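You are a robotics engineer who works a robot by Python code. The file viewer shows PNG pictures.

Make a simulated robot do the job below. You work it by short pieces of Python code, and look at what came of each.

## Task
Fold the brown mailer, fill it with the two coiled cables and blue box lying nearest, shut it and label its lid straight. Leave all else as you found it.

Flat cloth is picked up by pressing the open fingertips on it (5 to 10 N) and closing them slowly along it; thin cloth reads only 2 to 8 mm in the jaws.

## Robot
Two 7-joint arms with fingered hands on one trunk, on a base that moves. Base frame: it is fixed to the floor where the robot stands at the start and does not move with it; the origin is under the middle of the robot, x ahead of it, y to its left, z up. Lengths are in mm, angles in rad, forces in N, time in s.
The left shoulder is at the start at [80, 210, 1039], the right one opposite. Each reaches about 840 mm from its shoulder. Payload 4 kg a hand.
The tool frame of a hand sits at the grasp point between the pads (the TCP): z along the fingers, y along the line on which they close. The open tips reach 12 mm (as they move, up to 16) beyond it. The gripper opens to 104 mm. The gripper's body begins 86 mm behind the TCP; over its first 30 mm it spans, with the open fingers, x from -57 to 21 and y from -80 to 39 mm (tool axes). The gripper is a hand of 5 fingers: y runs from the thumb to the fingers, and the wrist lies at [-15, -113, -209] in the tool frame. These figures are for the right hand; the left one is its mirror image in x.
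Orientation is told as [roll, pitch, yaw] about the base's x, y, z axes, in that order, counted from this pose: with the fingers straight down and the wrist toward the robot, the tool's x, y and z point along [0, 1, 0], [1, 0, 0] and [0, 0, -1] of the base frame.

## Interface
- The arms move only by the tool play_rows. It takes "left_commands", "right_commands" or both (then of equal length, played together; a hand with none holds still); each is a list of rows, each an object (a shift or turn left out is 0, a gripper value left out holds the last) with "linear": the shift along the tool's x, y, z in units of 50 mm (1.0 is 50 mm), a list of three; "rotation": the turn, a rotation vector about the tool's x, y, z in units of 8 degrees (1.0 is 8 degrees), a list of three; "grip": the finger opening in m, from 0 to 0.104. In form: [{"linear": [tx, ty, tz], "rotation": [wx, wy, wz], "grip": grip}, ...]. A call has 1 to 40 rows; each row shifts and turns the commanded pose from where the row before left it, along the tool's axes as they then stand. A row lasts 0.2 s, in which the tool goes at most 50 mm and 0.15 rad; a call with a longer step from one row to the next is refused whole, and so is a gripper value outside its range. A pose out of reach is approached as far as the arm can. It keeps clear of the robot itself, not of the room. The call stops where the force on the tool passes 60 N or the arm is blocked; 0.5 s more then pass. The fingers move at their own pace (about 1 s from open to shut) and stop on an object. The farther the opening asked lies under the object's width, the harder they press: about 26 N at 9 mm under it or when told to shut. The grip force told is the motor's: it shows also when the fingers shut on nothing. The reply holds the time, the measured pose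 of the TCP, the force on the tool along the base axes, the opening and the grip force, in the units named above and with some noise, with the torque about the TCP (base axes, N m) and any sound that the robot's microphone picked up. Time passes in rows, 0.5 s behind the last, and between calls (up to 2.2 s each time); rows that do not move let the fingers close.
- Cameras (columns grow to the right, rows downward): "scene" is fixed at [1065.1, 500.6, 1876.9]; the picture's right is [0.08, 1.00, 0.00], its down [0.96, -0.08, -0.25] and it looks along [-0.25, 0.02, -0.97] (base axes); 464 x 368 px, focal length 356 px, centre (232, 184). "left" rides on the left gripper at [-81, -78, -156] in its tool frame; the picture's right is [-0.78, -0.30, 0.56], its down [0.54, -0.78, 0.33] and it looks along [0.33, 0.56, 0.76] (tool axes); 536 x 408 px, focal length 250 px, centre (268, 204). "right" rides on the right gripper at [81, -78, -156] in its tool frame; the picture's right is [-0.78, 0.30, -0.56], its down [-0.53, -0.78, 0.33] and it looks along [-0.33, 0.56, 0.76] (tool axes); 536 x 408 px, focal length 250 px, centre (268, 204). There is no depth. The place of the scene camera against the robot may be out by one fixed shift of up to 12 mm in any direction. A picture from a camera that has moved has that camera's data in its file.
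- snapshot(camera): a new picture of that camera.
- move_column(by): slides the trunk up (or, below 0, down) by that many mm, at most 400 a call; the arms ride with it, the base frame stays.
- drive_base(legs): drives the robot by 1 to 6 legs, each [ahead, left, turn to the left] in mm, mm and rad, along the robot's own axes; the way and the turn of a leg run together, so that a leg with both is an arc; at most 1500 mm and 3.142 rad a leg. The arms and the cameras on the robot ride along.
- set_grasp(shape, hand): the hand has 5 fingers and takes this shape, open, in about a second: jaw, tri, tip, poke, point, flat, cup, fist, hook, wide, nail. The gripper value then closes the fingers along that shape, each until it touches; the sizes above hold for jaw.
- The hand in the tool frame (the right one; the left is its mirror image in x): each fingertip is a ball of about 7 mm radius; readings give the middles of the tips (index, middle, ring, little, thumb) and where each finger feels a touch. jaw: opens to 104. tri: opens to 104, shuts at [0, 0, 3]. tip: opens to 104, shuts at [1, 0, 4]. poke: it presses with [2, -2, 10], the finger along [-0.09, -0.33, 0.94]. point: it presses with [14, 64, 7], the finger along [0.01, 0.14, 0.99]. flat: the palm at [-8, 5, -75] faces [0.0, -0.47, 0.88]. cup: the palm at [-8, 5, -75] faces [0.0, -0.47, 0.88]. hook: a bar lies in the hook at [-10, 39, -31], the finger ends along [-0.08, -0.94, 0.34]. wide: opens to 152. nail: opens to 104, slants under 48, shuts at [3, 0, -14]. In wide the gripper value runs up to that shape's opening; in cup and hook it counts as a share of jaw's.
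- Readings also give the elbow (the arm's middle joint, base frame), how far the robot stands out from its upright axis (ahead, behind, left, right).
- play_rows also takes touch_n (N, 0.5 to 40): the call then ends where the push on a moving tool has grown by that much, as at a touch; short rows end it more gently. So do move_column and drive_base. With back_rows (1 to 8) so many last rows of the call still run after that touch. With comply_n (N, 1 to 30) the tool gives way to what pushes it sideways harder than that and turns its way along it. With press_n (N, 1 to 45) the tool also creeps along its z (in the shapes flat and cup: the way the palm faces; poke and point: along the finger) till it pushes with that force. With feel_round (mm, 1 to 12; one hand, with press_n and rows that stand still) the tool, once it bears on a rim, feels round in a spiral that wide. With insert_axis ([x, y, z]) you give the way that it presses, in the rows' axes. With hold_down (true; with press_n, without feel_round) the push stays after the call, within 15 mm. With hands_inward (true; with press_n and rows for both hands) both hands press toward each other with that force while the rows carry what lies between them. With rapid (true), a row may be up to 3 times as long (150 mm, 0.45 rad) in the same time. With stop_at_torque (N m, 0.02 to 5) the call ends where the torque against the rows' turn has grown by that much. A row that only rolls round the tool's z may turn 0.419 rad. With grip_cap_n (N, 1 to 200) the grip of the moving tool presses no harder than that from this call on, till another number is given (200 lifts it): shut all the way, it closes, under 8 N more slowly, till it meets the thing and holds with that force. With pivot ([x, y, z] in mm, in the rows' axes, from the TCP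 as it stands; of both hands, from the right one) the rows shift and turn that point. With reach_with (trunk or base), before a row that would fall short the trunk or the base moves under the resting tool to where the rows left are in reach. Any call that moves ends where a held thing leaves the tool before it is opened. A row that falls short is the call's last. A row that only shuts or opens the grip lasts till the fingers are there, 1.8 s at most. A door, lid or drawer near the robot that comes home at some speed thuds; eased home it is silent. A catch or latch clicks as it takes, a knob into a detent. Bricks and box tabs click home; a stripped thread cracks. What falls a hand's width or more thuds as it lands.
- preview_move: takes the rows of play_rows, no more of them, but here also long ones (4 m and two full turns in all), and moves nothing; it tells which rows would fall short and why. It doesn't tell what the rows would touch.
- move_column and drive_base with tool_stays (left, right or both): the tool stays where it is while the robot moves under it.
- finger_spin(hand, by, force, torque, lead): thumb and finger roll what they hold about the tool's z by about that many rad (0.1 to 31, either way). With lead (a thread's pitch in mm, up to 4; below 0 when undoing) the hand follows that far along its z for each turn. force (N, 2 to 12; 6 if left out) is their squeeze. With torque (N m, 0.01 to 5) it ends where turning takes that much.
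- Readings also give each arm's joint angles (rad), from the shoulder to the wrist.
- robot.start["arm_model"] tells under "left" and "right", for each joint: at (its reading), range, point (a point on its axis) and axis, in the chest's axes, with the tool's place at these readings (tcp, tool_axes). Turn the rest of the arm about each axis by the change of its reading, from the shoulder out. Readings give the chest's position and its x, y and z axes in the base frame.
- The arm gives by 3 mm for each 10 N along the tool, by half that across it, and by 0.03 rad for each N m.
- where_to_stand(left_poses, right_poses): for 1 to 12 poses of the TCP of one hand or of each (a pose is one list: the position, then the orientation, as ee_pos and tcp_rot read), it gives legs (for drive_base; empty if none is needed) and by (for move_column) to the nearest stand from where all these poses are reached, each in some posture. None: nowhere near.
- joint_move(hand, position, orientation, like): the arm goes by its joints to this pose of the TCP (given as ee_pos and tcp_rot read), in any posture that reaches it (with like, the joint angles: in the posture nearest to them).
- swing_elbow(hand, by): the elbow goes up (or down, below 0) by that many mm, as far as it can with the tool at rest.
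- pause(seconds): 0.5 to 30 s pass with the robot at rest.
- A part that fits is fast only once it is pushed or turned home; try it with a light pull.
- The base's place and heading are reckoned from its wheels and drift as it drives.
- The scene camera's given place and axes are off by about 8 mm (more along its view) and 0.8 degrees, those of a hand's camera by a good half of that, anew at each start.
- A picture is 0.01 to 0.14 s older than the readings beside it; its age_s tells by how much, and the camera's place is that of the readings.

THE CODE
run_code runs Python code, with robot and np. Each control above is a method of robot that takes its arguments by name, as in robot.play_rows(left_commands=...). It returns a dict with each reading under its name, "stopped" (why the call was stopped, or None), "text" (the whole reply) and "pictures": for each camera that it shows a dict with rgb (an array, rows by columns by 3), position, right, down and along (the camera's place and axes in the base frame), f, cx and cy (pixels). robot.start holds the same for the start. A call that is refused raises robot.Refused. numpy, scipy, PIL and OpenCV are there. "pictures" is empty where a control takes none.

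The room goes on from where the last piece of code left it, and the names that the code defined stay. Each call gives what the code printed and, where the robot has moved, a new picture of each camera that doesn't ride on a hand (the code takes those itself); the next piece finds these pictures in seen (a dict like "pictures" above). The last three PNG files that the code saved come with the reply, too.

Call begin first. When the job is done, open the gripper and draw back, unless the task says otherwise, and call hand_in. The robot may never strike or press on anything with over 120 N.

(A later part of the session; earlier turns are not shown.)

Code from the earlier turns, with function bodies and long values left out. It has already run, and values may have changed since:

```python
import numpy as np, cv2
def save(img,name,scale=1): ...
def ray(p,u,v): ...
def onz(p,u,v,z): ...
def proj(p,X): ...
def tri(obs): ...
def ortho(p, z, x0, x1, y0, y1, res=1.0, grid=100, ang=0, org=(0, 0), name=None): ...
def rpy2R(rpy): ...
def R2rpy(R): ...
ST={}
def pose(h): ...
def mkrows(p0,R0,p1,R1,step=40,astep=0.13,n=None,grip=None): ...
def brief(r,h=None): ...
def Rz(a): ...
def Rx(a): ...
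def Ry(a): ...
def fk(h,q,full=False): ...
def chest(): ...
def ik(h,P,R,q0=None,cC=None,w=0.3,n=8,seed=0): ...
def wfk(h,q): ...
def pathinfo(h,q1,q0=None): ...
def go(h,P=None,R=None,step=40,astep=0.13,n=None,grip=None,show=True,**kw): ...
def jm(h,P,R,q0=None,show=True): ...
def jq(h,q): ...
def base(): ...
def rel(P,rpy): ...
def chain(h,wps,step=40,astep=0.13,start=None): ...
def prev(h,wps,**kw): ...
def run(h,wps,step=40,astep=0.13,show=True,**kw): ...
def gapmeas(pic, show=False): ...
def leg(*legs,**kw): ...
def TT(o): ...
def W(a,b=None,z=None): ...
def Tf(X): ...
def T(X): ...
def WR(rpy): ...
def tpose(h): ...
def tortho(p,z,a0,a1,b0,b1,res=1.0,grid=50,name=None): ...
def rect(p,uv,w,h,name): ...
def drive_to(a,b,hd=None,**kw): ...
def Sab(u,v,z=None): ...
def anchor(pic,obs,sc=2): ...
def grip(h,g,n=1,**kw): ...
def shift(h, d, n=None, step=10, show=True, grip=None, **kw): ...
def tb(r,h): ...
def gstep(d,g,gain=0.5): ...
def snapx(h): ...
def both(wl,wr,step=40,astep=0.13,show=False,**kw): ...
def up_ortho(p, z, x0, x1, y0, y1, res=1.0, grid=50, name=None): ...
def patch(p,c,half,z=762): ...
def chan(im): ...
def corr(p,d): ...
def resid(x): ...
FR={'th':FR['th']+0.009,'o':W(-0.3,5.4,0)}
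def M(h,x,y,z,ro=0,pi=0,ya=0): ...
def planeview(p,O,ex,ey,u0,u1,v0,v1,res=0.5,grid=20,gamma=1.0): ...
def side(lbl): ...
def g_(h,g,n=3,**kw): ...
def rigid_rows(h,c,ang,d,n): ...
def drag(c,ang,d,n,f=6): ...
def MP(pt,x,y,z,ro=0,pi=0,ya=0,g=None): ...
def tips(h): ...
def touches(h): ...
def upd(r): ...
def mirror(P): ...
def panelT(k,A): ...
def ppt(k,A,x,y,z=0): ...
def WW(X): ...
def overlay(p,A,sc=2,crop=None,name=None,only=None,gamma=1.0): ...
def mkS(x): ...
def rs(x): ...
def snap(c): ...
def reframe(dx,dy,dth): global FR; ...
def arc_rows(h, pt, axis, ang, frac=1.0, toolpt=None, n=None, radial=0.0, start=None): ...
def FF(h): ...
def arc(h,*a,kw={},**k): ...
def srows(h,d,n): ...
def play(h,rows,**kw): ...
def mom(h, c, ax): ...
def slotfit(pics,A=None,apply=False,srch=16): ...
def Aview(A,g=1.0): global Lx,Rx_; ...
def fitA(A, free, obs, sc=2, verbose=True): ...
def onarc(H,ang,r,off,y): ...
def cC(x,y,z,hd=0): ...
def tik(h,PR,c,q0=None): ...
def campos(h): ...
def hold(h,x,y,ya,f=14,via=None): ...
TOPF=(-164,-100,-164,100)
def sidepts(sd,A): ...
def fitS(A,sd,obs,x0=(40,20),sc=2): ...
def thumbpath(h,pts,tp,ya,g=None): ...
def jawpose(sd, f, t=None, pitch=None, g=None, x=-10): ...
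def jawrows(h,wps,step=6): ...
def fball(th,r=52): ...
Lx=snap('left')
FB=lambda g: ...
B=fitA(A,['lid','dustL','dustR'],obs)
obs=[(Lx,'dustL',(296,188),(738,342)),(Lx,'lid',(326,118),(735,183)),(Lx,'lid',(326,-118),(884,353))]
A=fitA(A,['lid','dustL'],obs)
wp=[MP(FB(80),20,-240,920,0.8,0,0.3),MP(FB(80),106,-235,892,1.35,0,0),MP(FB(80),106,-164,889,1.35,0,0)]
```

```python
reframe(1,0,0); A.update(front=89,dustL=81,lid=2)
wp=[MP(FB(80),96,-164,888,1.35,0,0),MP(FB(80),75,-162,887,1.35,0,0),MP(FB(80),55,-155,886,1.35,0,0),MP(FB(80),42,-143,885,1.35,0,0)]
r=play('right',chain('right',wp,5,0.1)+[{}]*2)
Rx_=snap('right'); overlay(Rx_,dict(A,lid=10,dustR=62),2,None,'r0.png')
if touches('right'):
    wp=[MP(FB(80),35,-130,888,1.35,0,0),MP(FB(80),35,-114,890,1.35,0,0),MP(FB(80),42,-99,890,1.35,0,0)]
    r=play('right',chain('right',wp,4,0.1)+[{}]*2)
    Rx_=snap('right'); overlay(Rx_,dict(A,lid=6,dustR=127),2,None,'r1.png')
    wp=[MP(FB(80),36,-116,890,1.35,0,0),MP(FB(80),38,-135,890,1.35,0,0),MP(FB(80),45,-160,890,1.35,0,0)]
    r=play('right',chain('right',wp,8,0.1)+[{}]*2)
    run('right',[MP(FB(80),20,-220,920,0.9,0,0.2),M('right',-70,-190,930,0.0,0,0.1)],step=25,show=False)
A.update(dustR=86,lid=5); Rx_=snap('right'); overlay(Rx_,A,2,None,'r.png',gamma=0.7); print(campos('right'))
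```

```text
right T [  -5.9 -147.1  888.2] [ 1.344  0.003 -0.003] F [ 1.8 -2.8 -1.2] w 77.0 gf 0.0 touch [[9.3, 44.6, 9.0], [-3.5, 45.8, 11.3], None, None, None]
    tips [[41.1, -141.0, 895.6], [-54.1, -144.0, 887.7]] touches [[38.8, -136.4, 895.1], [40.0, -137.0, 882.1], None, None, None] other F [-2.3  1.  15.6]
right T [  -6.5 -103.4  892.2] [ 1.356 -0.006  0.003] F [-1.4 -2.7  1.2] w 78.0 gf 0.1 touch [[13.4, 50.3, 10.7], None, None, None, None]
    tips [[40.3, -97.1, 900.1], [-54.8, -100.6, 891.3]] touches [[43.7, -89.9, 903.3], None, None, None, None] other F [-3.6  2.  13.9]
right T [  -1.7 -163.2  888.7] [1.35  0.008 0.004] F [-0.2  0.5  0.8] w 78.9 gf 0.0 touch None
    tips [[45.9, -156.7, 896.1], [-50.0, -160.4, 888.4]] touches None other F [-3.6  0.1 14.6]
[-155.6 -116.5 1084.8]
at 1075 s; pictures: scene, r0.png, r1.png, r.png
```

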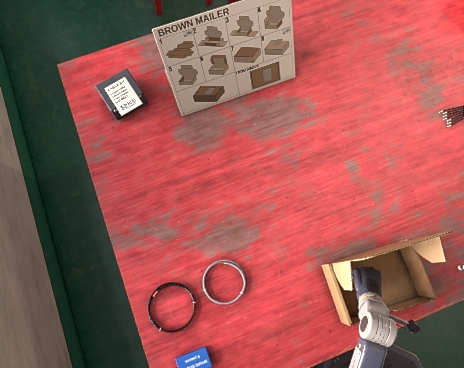

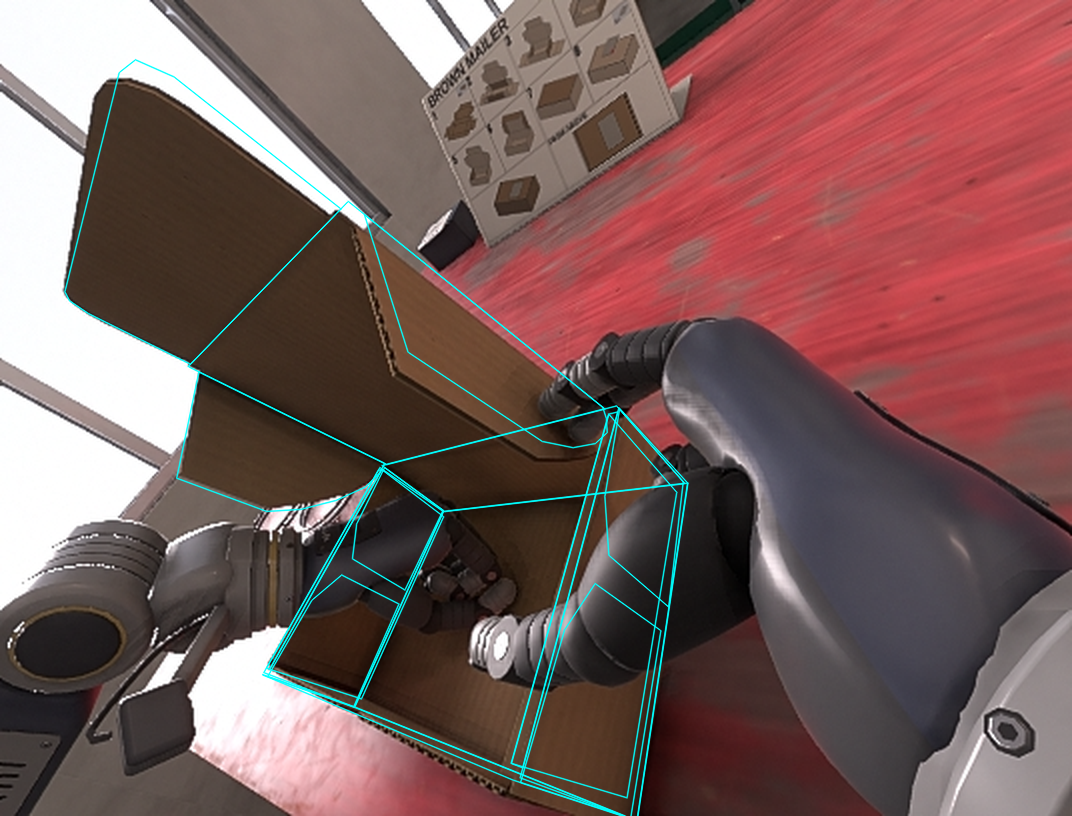

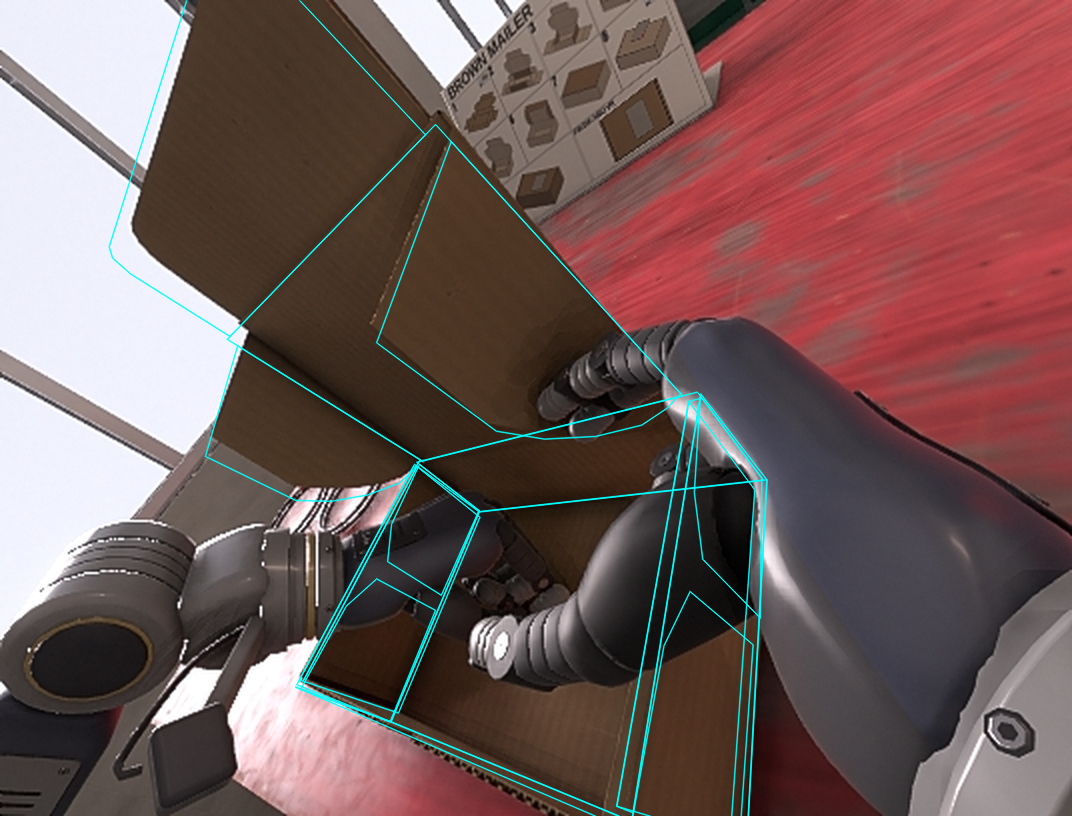

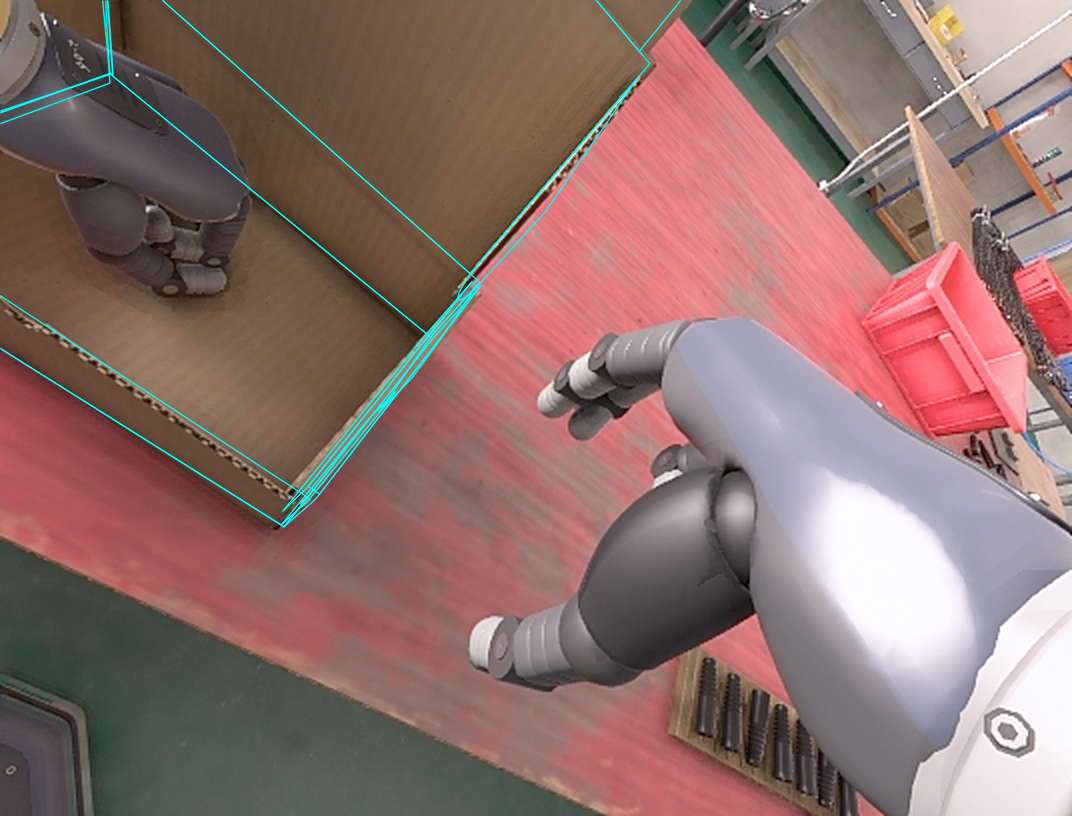

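```python
A['dustR']=88
shift('left',[0,0,20],step=8,show=False)
run('left',[M('left',-5,22,890,0,0,-0.6),M('left',-70,60,915,0,0,-0.5),M('left',-70,190,920,-0.3,0,-0.3)],step=25,show=False)
upd(robot.set_grasp(shape='tri',hand='left')); g_('left',0.08)
upd(robot.set_grasp(shape='fist',hand='right'))
hold('right',6,-24,0.6,15,via=[M('right',-60,-70,915,0,0,0.5),M('right',-5,-24,900,0,0,0.6)])
wp=[MP(FB(80),20,220,915,-0.9,0,-0.2),MP(FB(80),42,160,890,-1.35,0,0),MP(FB(80),36,135,890,-1.35,0,0)]
if prev('left',wp):
    run('left',wp,step=20,show=False)
    r=play('left',chain('left',[MP(FB(80),35,114,890,-1.35,0,0),MP(FB(80),42,98,890,-1.35,0,0)],4,0.1)+[{}]*2)
    r=play('left',chain('left',[MP(FB(80),36,116,890,-1.35,0,0),MP(FB(80),38,135,890,-1.35,0,0),MP(FB(80),45,160,890,-1.35,0,0)],8,0.1)+[{}]*2)
    run('left',[MP(FB(80),20,220,920,-0.9,0,-0.2),M('left',-70,190,930,0.0,0,-0.1)],step=25,show=False)
A.update(dustL=88); Lx=snap('left'); overlay(Lx,A,2,None,'l.png',gamma=0.7); print(campos('left'))
```

```text
10 every row is in reach
right T [  6.9 -22.9 748.3] [ 0.002 -0.02   0.603] F [-2.1 -1.8 14.8] w 0.0 gf 0.0 touch [None, None, None, None, [15.8, 18.6, -13.3]]
    tips [[-0.9, -21.4, 806.6], [12.0, 4.0, 770.9]] touches [None, None, None, None, [13.0, 0.5, 762.0]] other F [-0.  -0.1  0.6]
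10 every row is in reach
left T [ -3.3  99.5 890. ] [-1.35e+00  1.00e-03  5.00e-03] F [-0.5  2.9  0.7] w 83.2 gf 0.1 touch [[-13.0, 51.7, 11.1], None, None, None, None]
    tips [[43.9, 92.9, 897.9], [-51.8, 95.9, 889.3]] touches [[48.5, 86.1, 900.2], None, None, None, None] other F [ 2.9  2.4 14.5]
left T [ -2.1 164.7 890.6] [-1.351  0.    -0.008] F [ 0.4  0.3 -0.3] w 81.2 gf 0.1 touch None
    tips [[45.0, 158.9, 898.5], [-50.6, 161.8, 889.9]] touches None other F [ 3.2  2.5 15.7]
[-155.5  116.7 1085.5]
at 1102 s; pictures: scene, l.png
```

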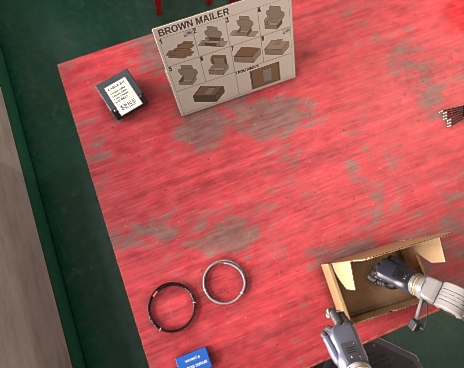

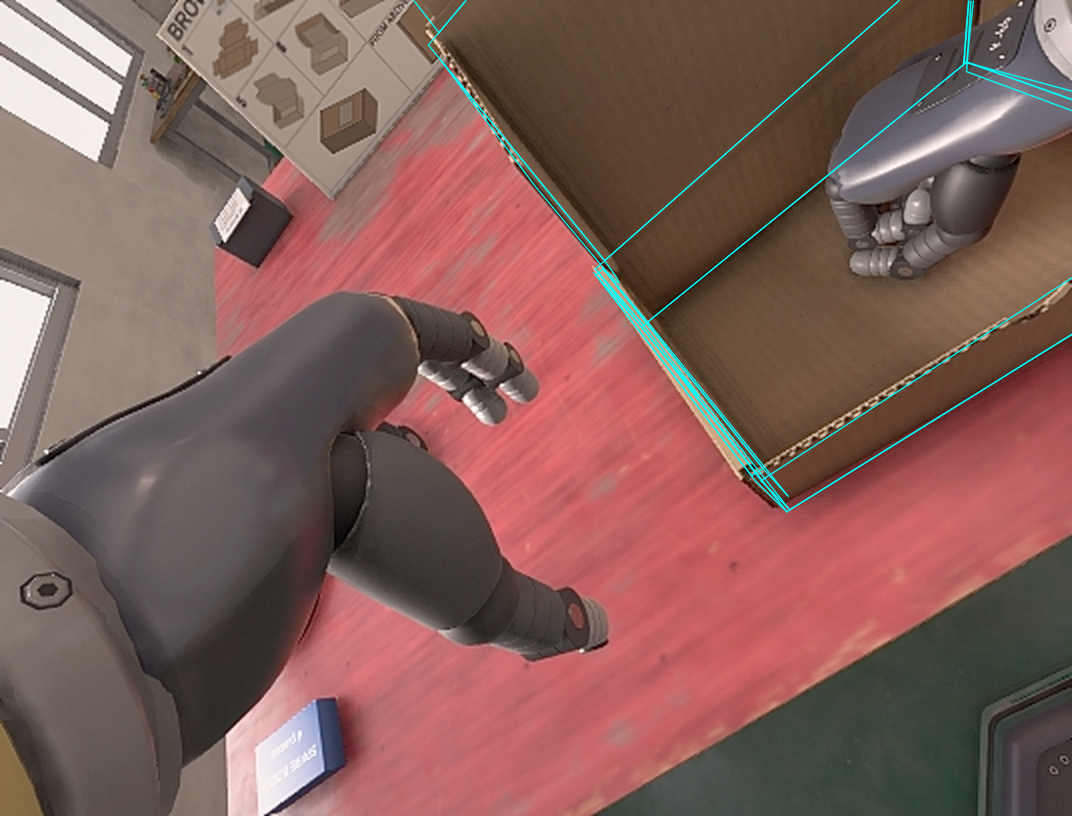

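```python
A['dustL']=89
shift('right',[0,0,20],step=8,show=False)
run('right',[M('right',-5,-24,890,0,0,0.6),M('right',-70,-60,915,0,0,0.5),M('right',-70,-190,930,0,0,0.3)],step=25,show=False)
upd(robot.set_grasp(shape='tri',hand='right'))
wp=[M('left',-20,400,930,0,0,0.2),M('left',20,560,930,0,0.15,0.3)]
if prev('left',wp): run('left',wp,step=35)
Lx=snap('left'); Rx_=snap('right'); S=snap('scene')
overlay(Lx,A,2,None,'l.png'); up_ortho(Lx,768,-120,280,300,700,0.5,50,'o.png'); up_ortho(S,768,-120,280,300,700,0.5,50,'s.png');
```

```text
11 every row is in reach
left pos [1233.1, 501.8, 929.3] rot [-0.002, 0.149, -2.405] F [0.0, 0.1, 0.3] w 81.2 gf 0.0
   q [0.941, 1.185, -0.545, 0.963, 0.648, -1.531, -0.157] elbow [-302.7  442.2 1009.5]
at 1112 s; pictures: scene, l.png, o.png, s.png
```

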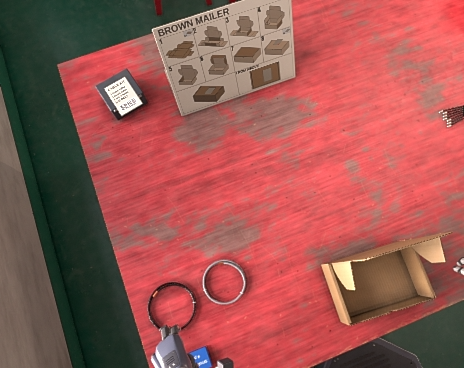

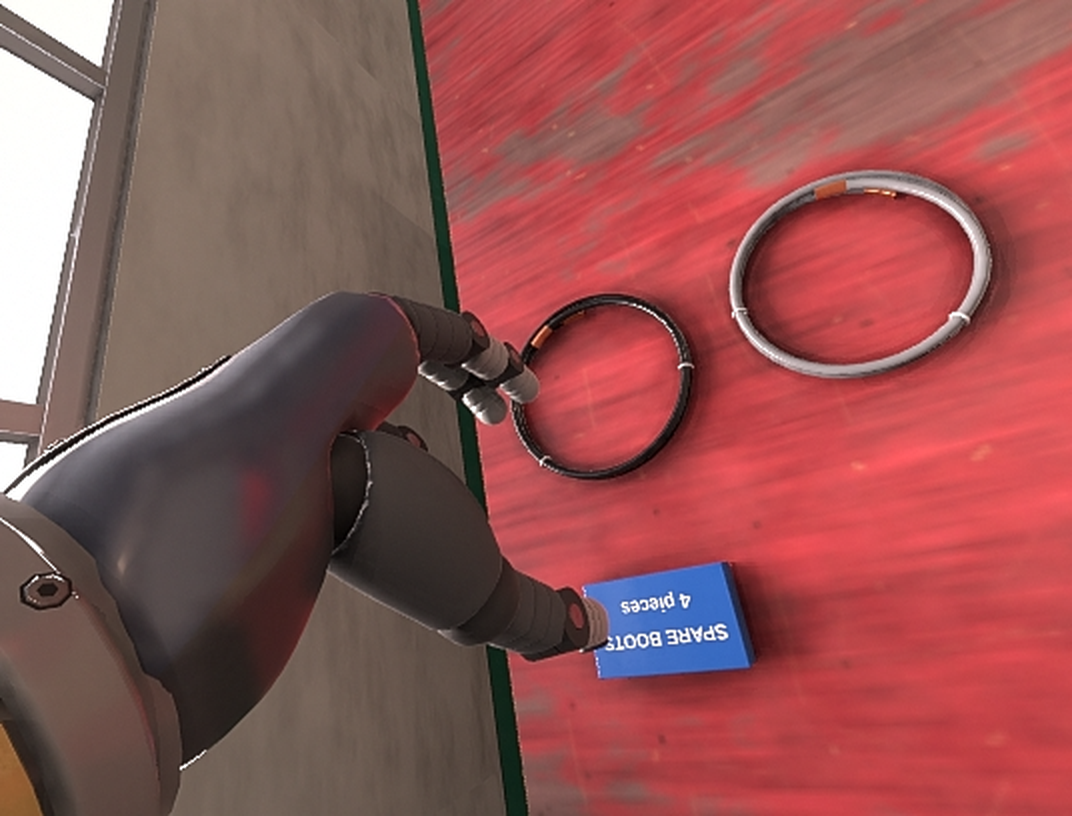

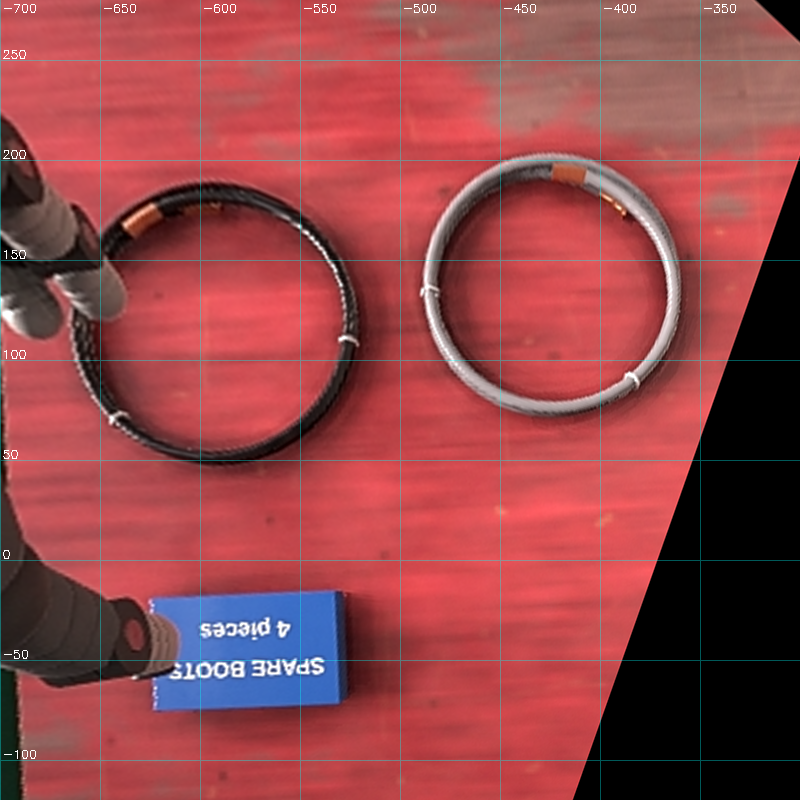

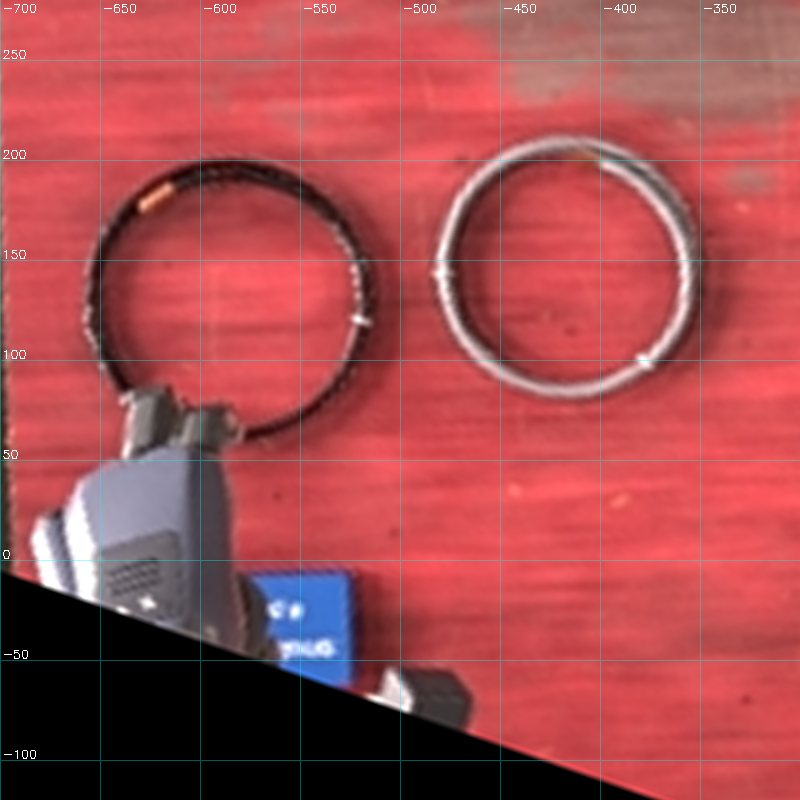

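```python
bc=np.array([T(onz(Lx,u/2,v/2,781)) for u,v in [(724,563),(749,666),(598,678),(584,586)]]); print(bc,bc.mean(0))
run('right',[M('right',-190,-340,950,0,0,0.2)],step=35,show=False)
run('left',[M('left',-20,400,930,0,0,0.0)],step=35,show=False)
leg([40,200,0])
g_('left',0.04)
wp=[M('left',53,593,850,0,0,0)]
if prev('left',wp): run('left',wp,step=30)
Lx=snap('left'); up_ortho(Lx,768,-120,280,300,700,0.5,50,'o.png'); overlay(Lx,None,2,None,'l.png');
```

```text
[[-15.7 528.6 781. ]
 [-68.5 528.3 781. ]
 [-72.2 617.6 781. ]
 [-18.9 617.8 781. ]] [-43.825 573.075 781.   ]
moved [ 45.5 206.7] 0.006 stopped None dt 2.2 []
3 every row is in reach
left pos [1216.0, 459.7, 849.0] rot [0.0, 0.004, -2.705] F [0.0, 0.3, 0.2] w 38.5 gf 0.1
   q [0.934, 0.726, -0.691, 1.522, 0.595, -1.429, -0.138] elbow [-316.8  578.8  903.3]
at 1124 s; pictures: scene, o.png, l.png
```

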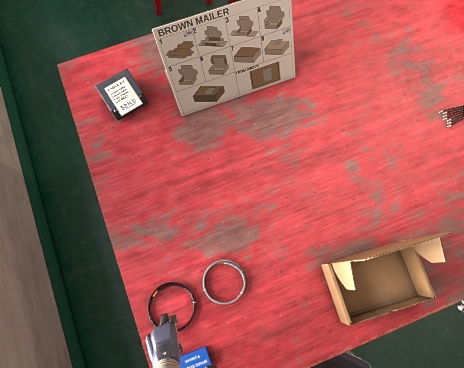

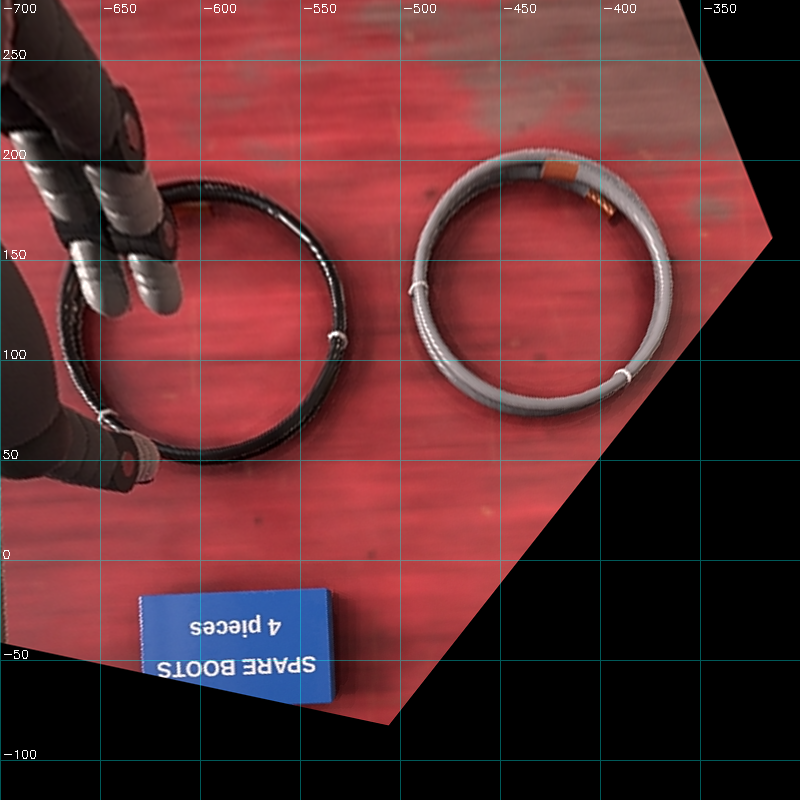

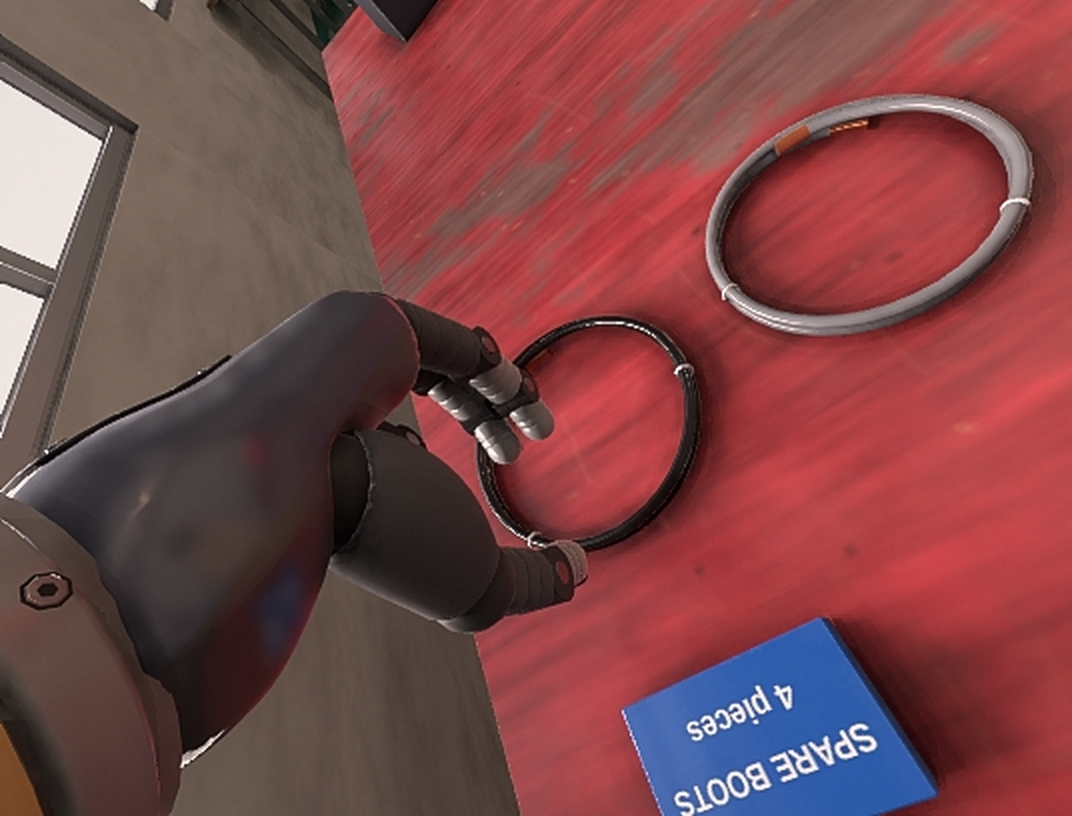

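```python
reframe(0.3,5.5,0)
run('left',[M('left',53,593,800,0,0,0)],step=15,show=False)
r=run('left',[M('left',53,593,771.5,0,0,0)],step=5,touch_n=3)
r=play('left',[{'grip':0.0}]*4,grip_cap_n=18)
f0=upd(robot.pause(seconds=0.5))['left_mean force']
shift('left',[0,0,100],step=12)
f1=upd(robot.pause(seconds=1.0))['left_mean force']; print(f0,f1,ST['left_grip_width'])
Lx=snap('left'); overlay(Lx,None,2,None,'l.png'); Rx_=snap('right'); overlay(Rx_,A,2,None,'r.png');
```

```text
left pos [1218.8, 455.7, 773.0] rot [-0.002, -0.003, -2.703] F [0.7, 0.5, 0.2] w 39.3 gf 0.0
STOPPED stopped in row 6 (left hand): the force on the tool changed by as much as was asked; the commanded pose now lies on the row's line, as far along as the tool got
   q [0.967, 0.59, -0.731, 1.415, 0.552, -1.225, -0.241] elbow [-338.1  549.7  877.6]
left T [ 52.1 591.7 773.1] [-0.    -0.003 -0.001] F [ 0.9 -0.4 -0.3] w 4.4 gf 18.0 touch [[-8.7, 3.8, 2.6], [10.1, 3.2, 4.9], None, None, [-0.7, -4.0, 4.0]]
    tips [[61.3, 583.9, 770.1], [43.8, 592.1, 769.4]] touches [[55.9, 583.0, 770.5], [55.3, 601.8, 768.2], None, None, [48.1, 591.0, 769.1]] other F [ 0.6  0.9 -0.2]
left T [ 52.9 592.4 872.3] [-0.002 -0.003  0.001] F [ 0.3 -0.1 -1.1] w 4.2 gf 17.7 touch [[-9.1, 5.0, 3.0], [10.2, 3.4, 3.7], None, None, [0.9, -4.4, 2.3]]
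[0.26, -0.11, -0.14] [0.08, 0.0, -0.51] 3.7
at 1137 s; pictures: scene, l.png, r.png
```

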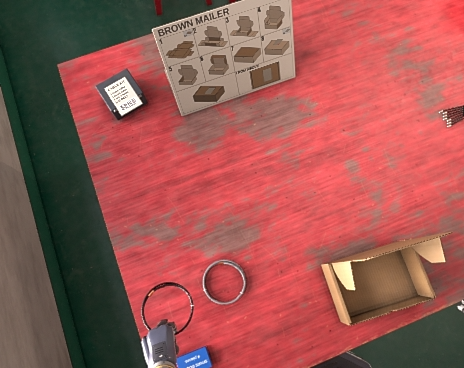

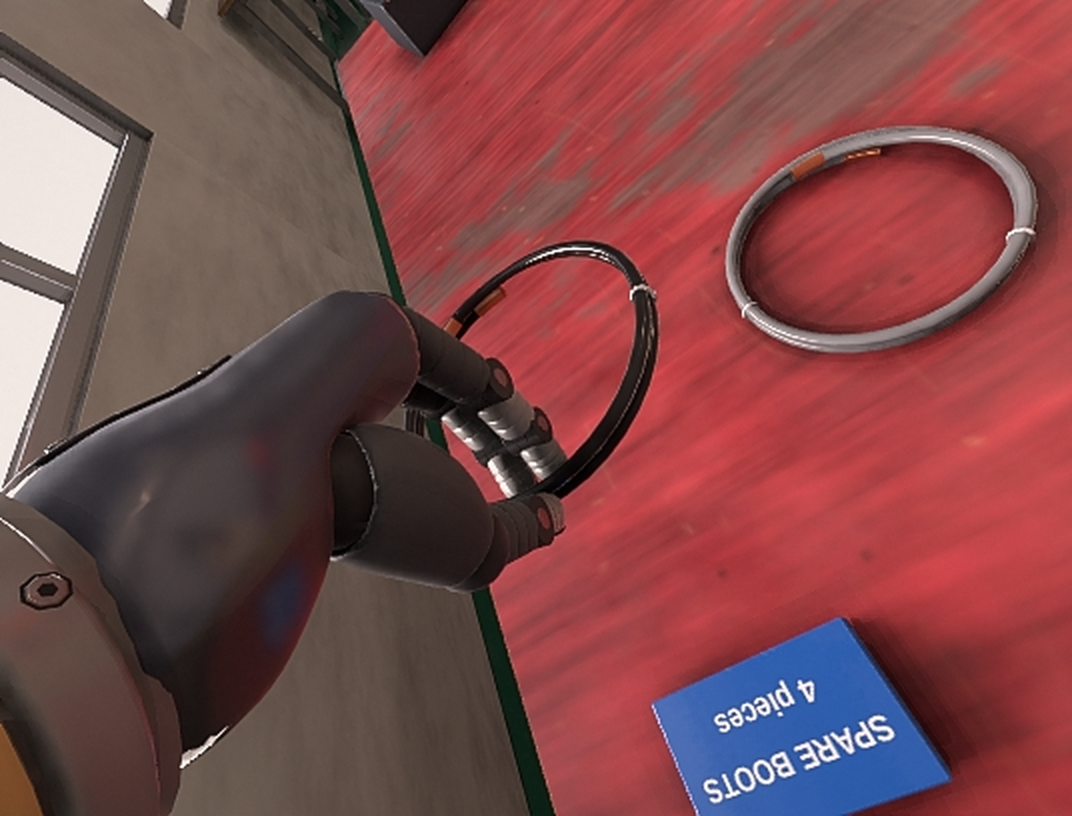

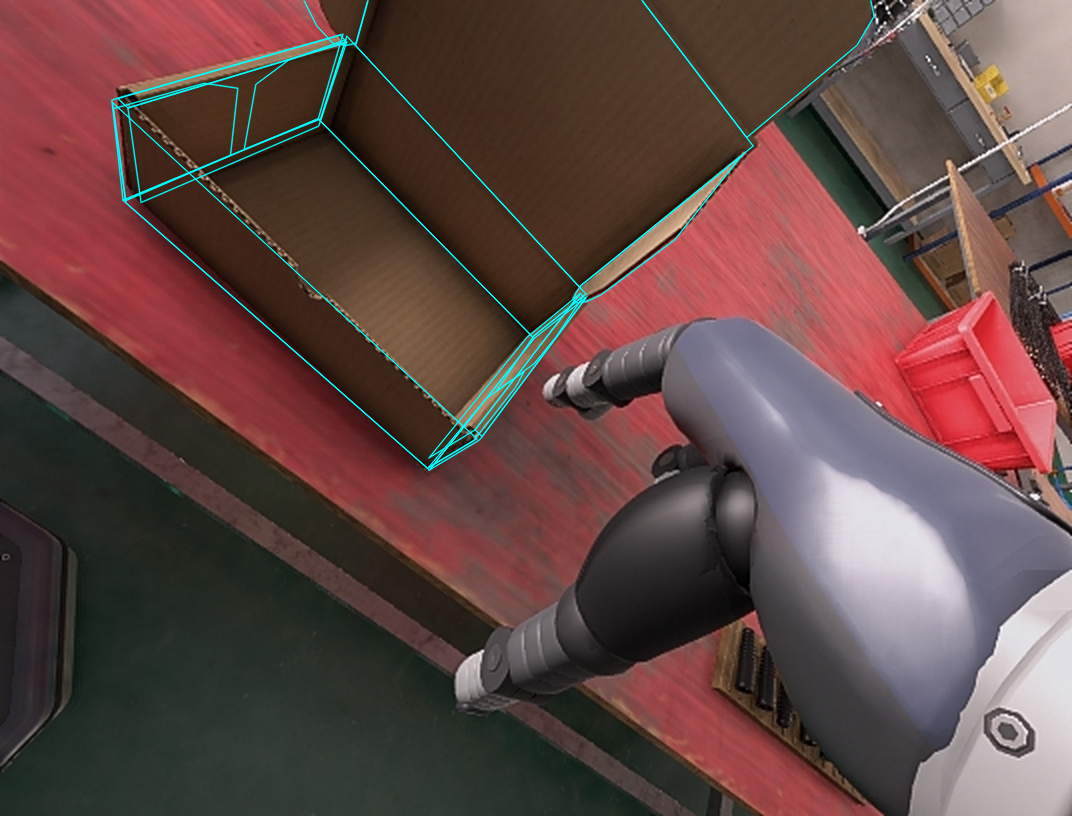

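```python
obs=[(Rx_,'base',(-86,-130),(433,466)),(Rx_,'base',(-86,130),(130,194)),(Rx_,'sideL',(-86,207),(117,89)),(Rx_,'back',(163,126),(352,33)),(Rx_,'lid',(326,-118),(756,146)),(Rx_,'front',TOPF,(360,332)),(Rx_,'base',(85,-100,85,100),(430,228))]
B=fitA(dict(A,x=0,y=0,th=0),['x','y','th','lid'],obs)
ITEM={'silver':W(137,424,768),'blue':W(-43.8,573,781)}; th_old=FR['th']
reframe(B['x'],B['y'],B['th']); A={k:float(v) for k,v in B.items() if k not in('x','y','th')}
run('right',[M('right',-140,-210,960,0,0,0.3)],step=30,show=False)
CC=[0,66,4]
wp=[MP(CC,40,480,895,0,0,-0.3),MP(CC,-70,250,895,0,0,-0.9),MP(CC,-75,60,895,0,0,-1.13),MP(CC,-60,-30,890,0,0,-1.13),MP(CC,2,-35,880,0,0,-1.13)]
if prev('left',wp): run('left',wp,step=25,astep=0.08)
Aview(A)
```

```text
{'x': 4.3, 'y': 0.7, 'th': -0.015, 'lid': 4.9} res [-1.3  1.3 -2.2 -1.   0.7  1.7  0.7  1.1 -0.7 -0.5 -3.  -0.2]
19 every row is in reach
left pos [1046.3, 1000.8, 883.1] rot [-0.003, 0.005, 2.431] F [0.6, 0.3, 0.2] w 2.9 gf 17.9
left_touch [[-9.3, 3.5, 3.0], [6.3, 3.7, 2.7], None, None, [-1.5, -5.3, 3.9]]
   q [-0.183, 1.021, -0.911, 1.304, 0.833, -1.302, -0.031] elbow [-177.1  383.8  968.8]
at 1147 s; pictures: scene, l.png, r.png
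```

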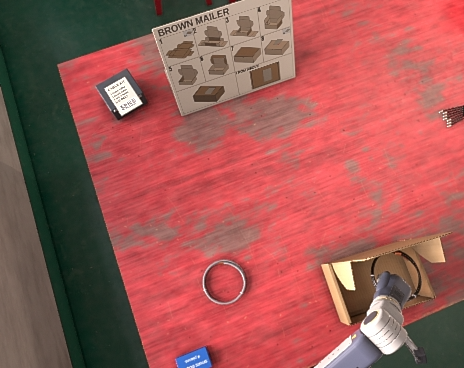

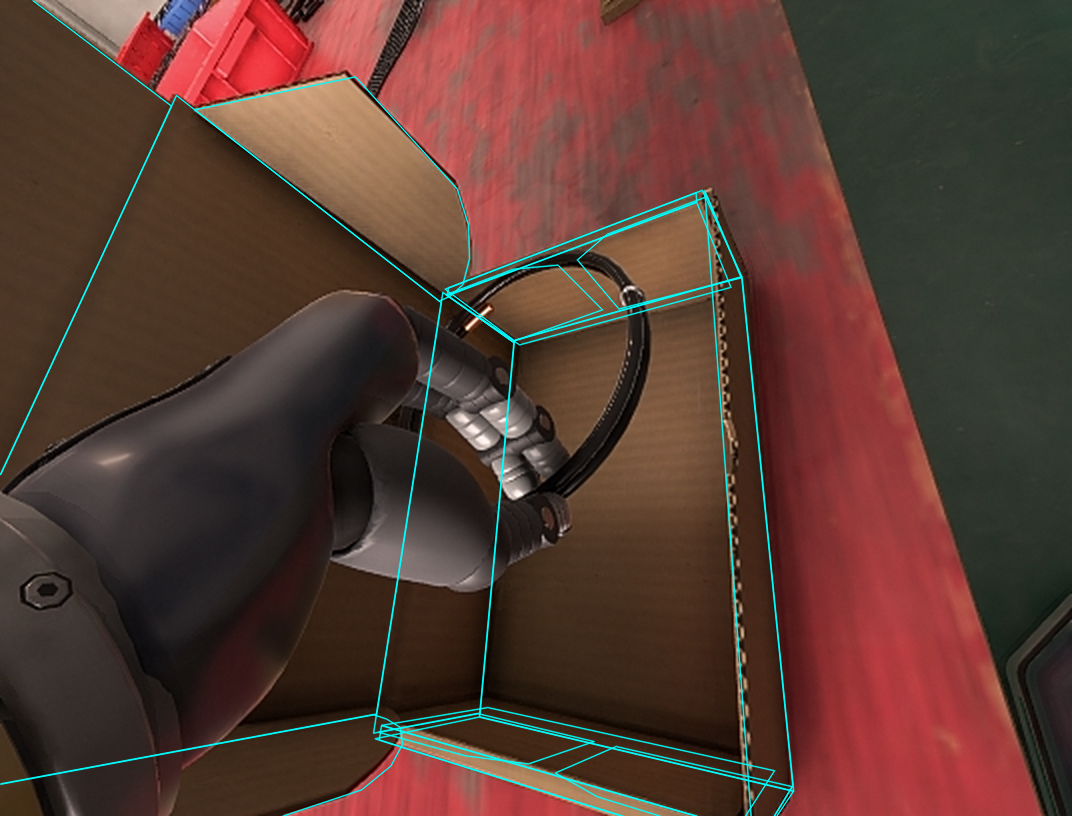

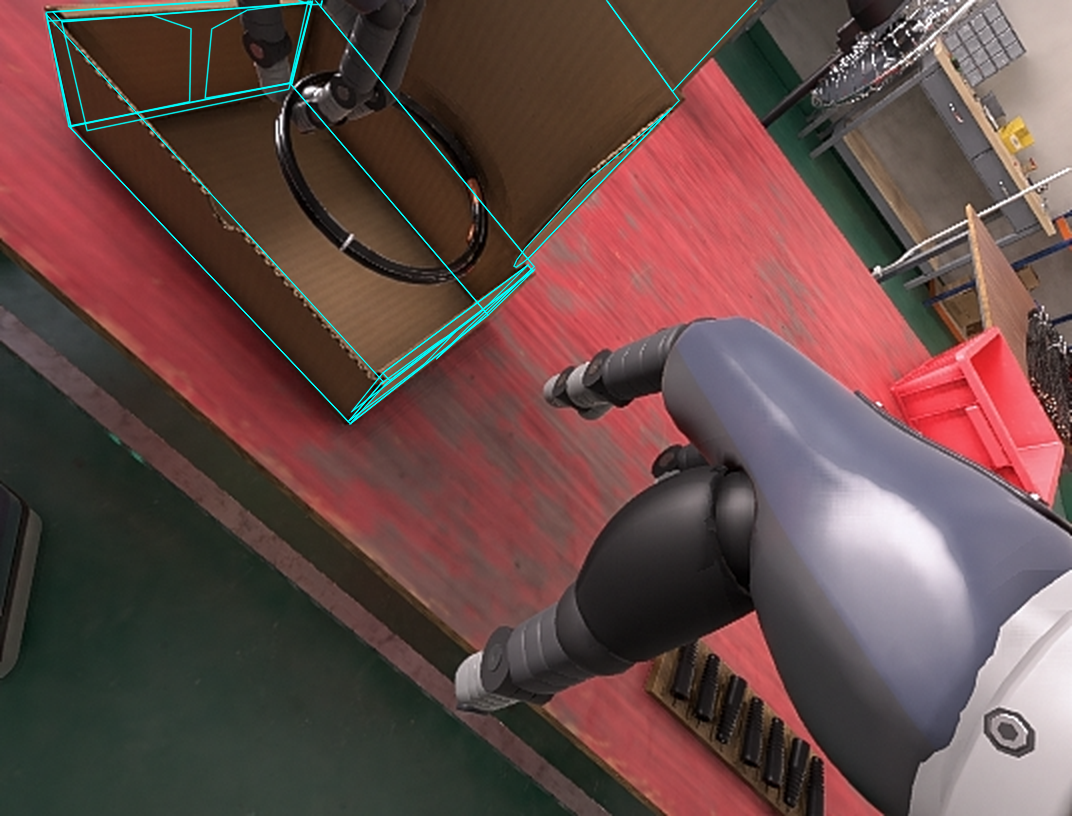

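```python
def circ(p,uvs,z):
    P=np.array([Tf(onz(p,u/2,v/2,z))[:2] for u,v in uvs]); Mx=np.c_[2*P,np.ones(len(P))]; s=np.linalg.lstsq(Mx,(P**2).sum(1),rcond=None)[0]; return np.round(s[:2],1),round(float(np.sqrt(s[2]+s[0]**2+s[1]**2)),1)
c1=circ(Rx_,[(283,140),(300,192),(347,241),(400,271),(450,275),(480,225),(466,165),(425,118)],879); print(c1)
print(circ(Lx,[(580,258),(629,295),(638,360),(612,425),(570,477),(500,283)],879))
d=np.array([6,-36])-c1[0]
if np.abs(d).max()<20:
    shift('left',[d[0],d[1],-30],step=10,show=False)
    r=shift('left',[0,0,-60],step=8,touch_n=3)
    p,_=tpose('left'); r=shift('left',[0,0,775.5-p[2]],step=4,touch_n=2.5)
Aview(A)
```

```text
(array([ -7.9, -39.2]), 62.8)
(array([-14.5, -29.9]), 54.2)
left T [-13.1  27.7 793. ] [-0.004  0.003 -1.133] F [-0.1 -1.  -1.3] w 2.9 gf 17.5 touch [[-9.8, 3.7, 3.3], [5.9, 4.0, 2.3], None, None, [-1.7, -6.2, 4.2]]
left T [-11.7  28.9 774.5] [-2.000e-03  1.000e-03 -1.133e+00] F [-0.1  0.7  1.7] w 3.0 gf 17.3 touch [[-9.8, 3.9, 2.8], [5.6, 2.8, 2.9], None, None, [-0.5, -4.8, 2.9]]
at 1156 s; pictures: scene, l.png, r.png
```

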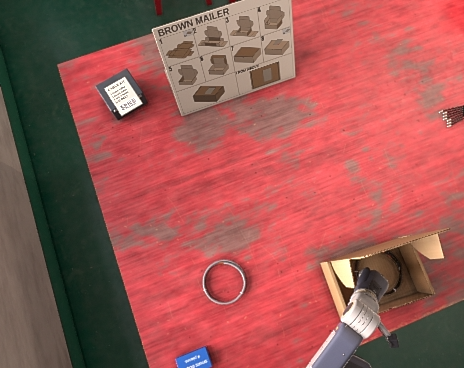

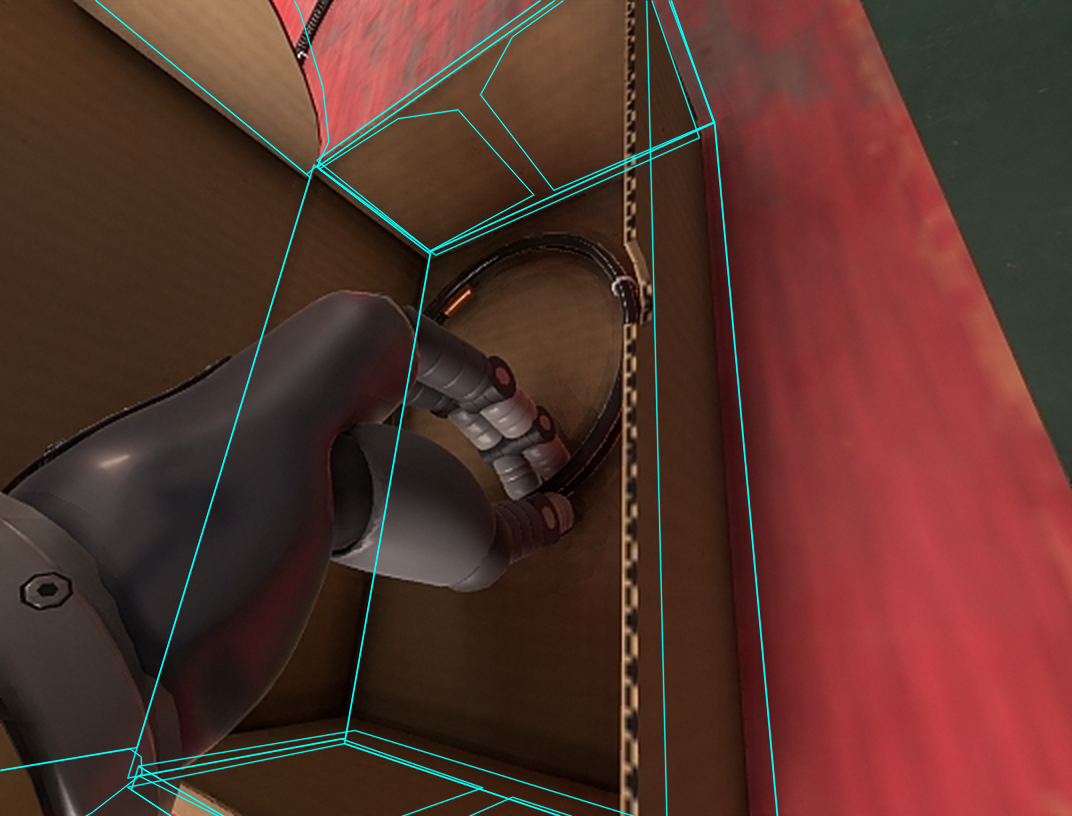

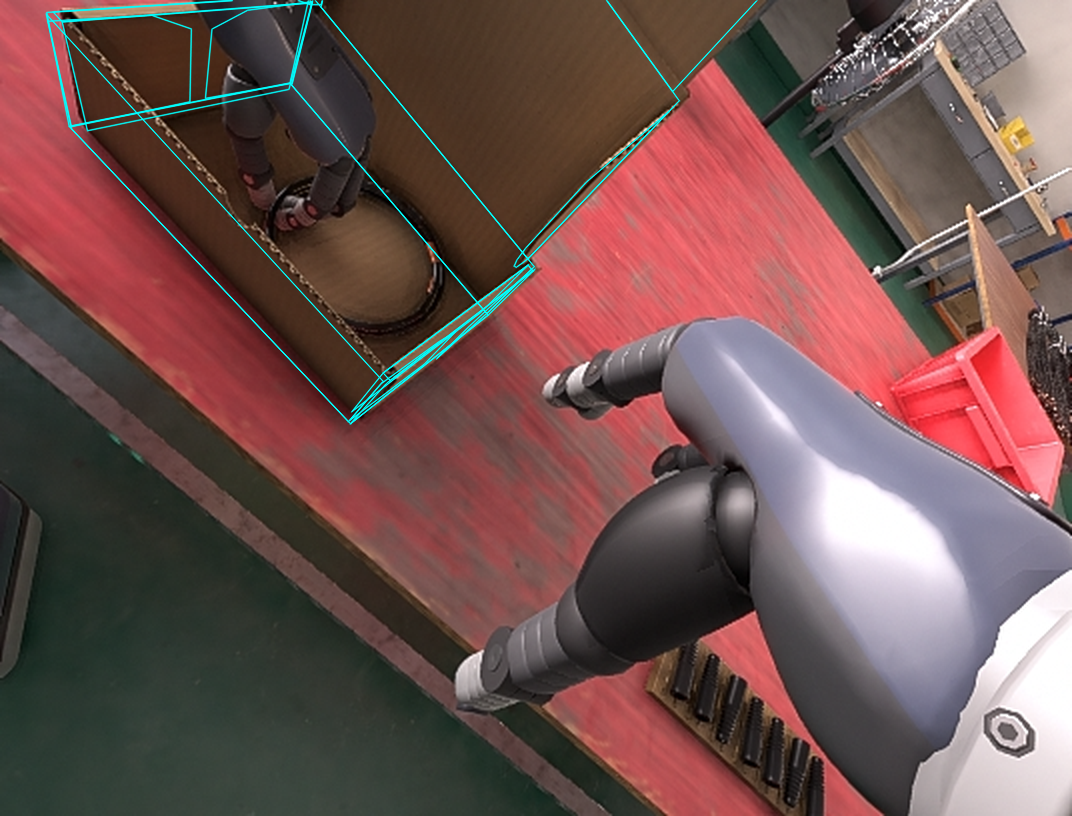

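```python
play('left',[{'grip':0.022}]*2)
shift('left',[-6,-3,30],step=8,show=False)
run('left',[M('left',-22,22,880,0,0,-1.13),M('left',-80,60,905,0,0,-0.9),M('left',-90,200,915,0,0,-0.5)],step=20,show=False)
Aview(A)
```

```text
left T [-12.2  29.7 775.3] [-4.000e-03  1.000e-03 -1.133e+00] F [-0.1 -0.1  1.1] w 21.5 gf 6.5 touch [[-8.9, 18.2, 12.4], None, None, None, None]
    tips [[-13.3, 10.4, 771.3], [-20.2, 46.5, 772.6]] touches [[-12.6, 9.4, 762.9], None, None, None, None] other F [-1.2 -0.   0. ]
at 1165 s; pictures: scene, l.png, r.png
```

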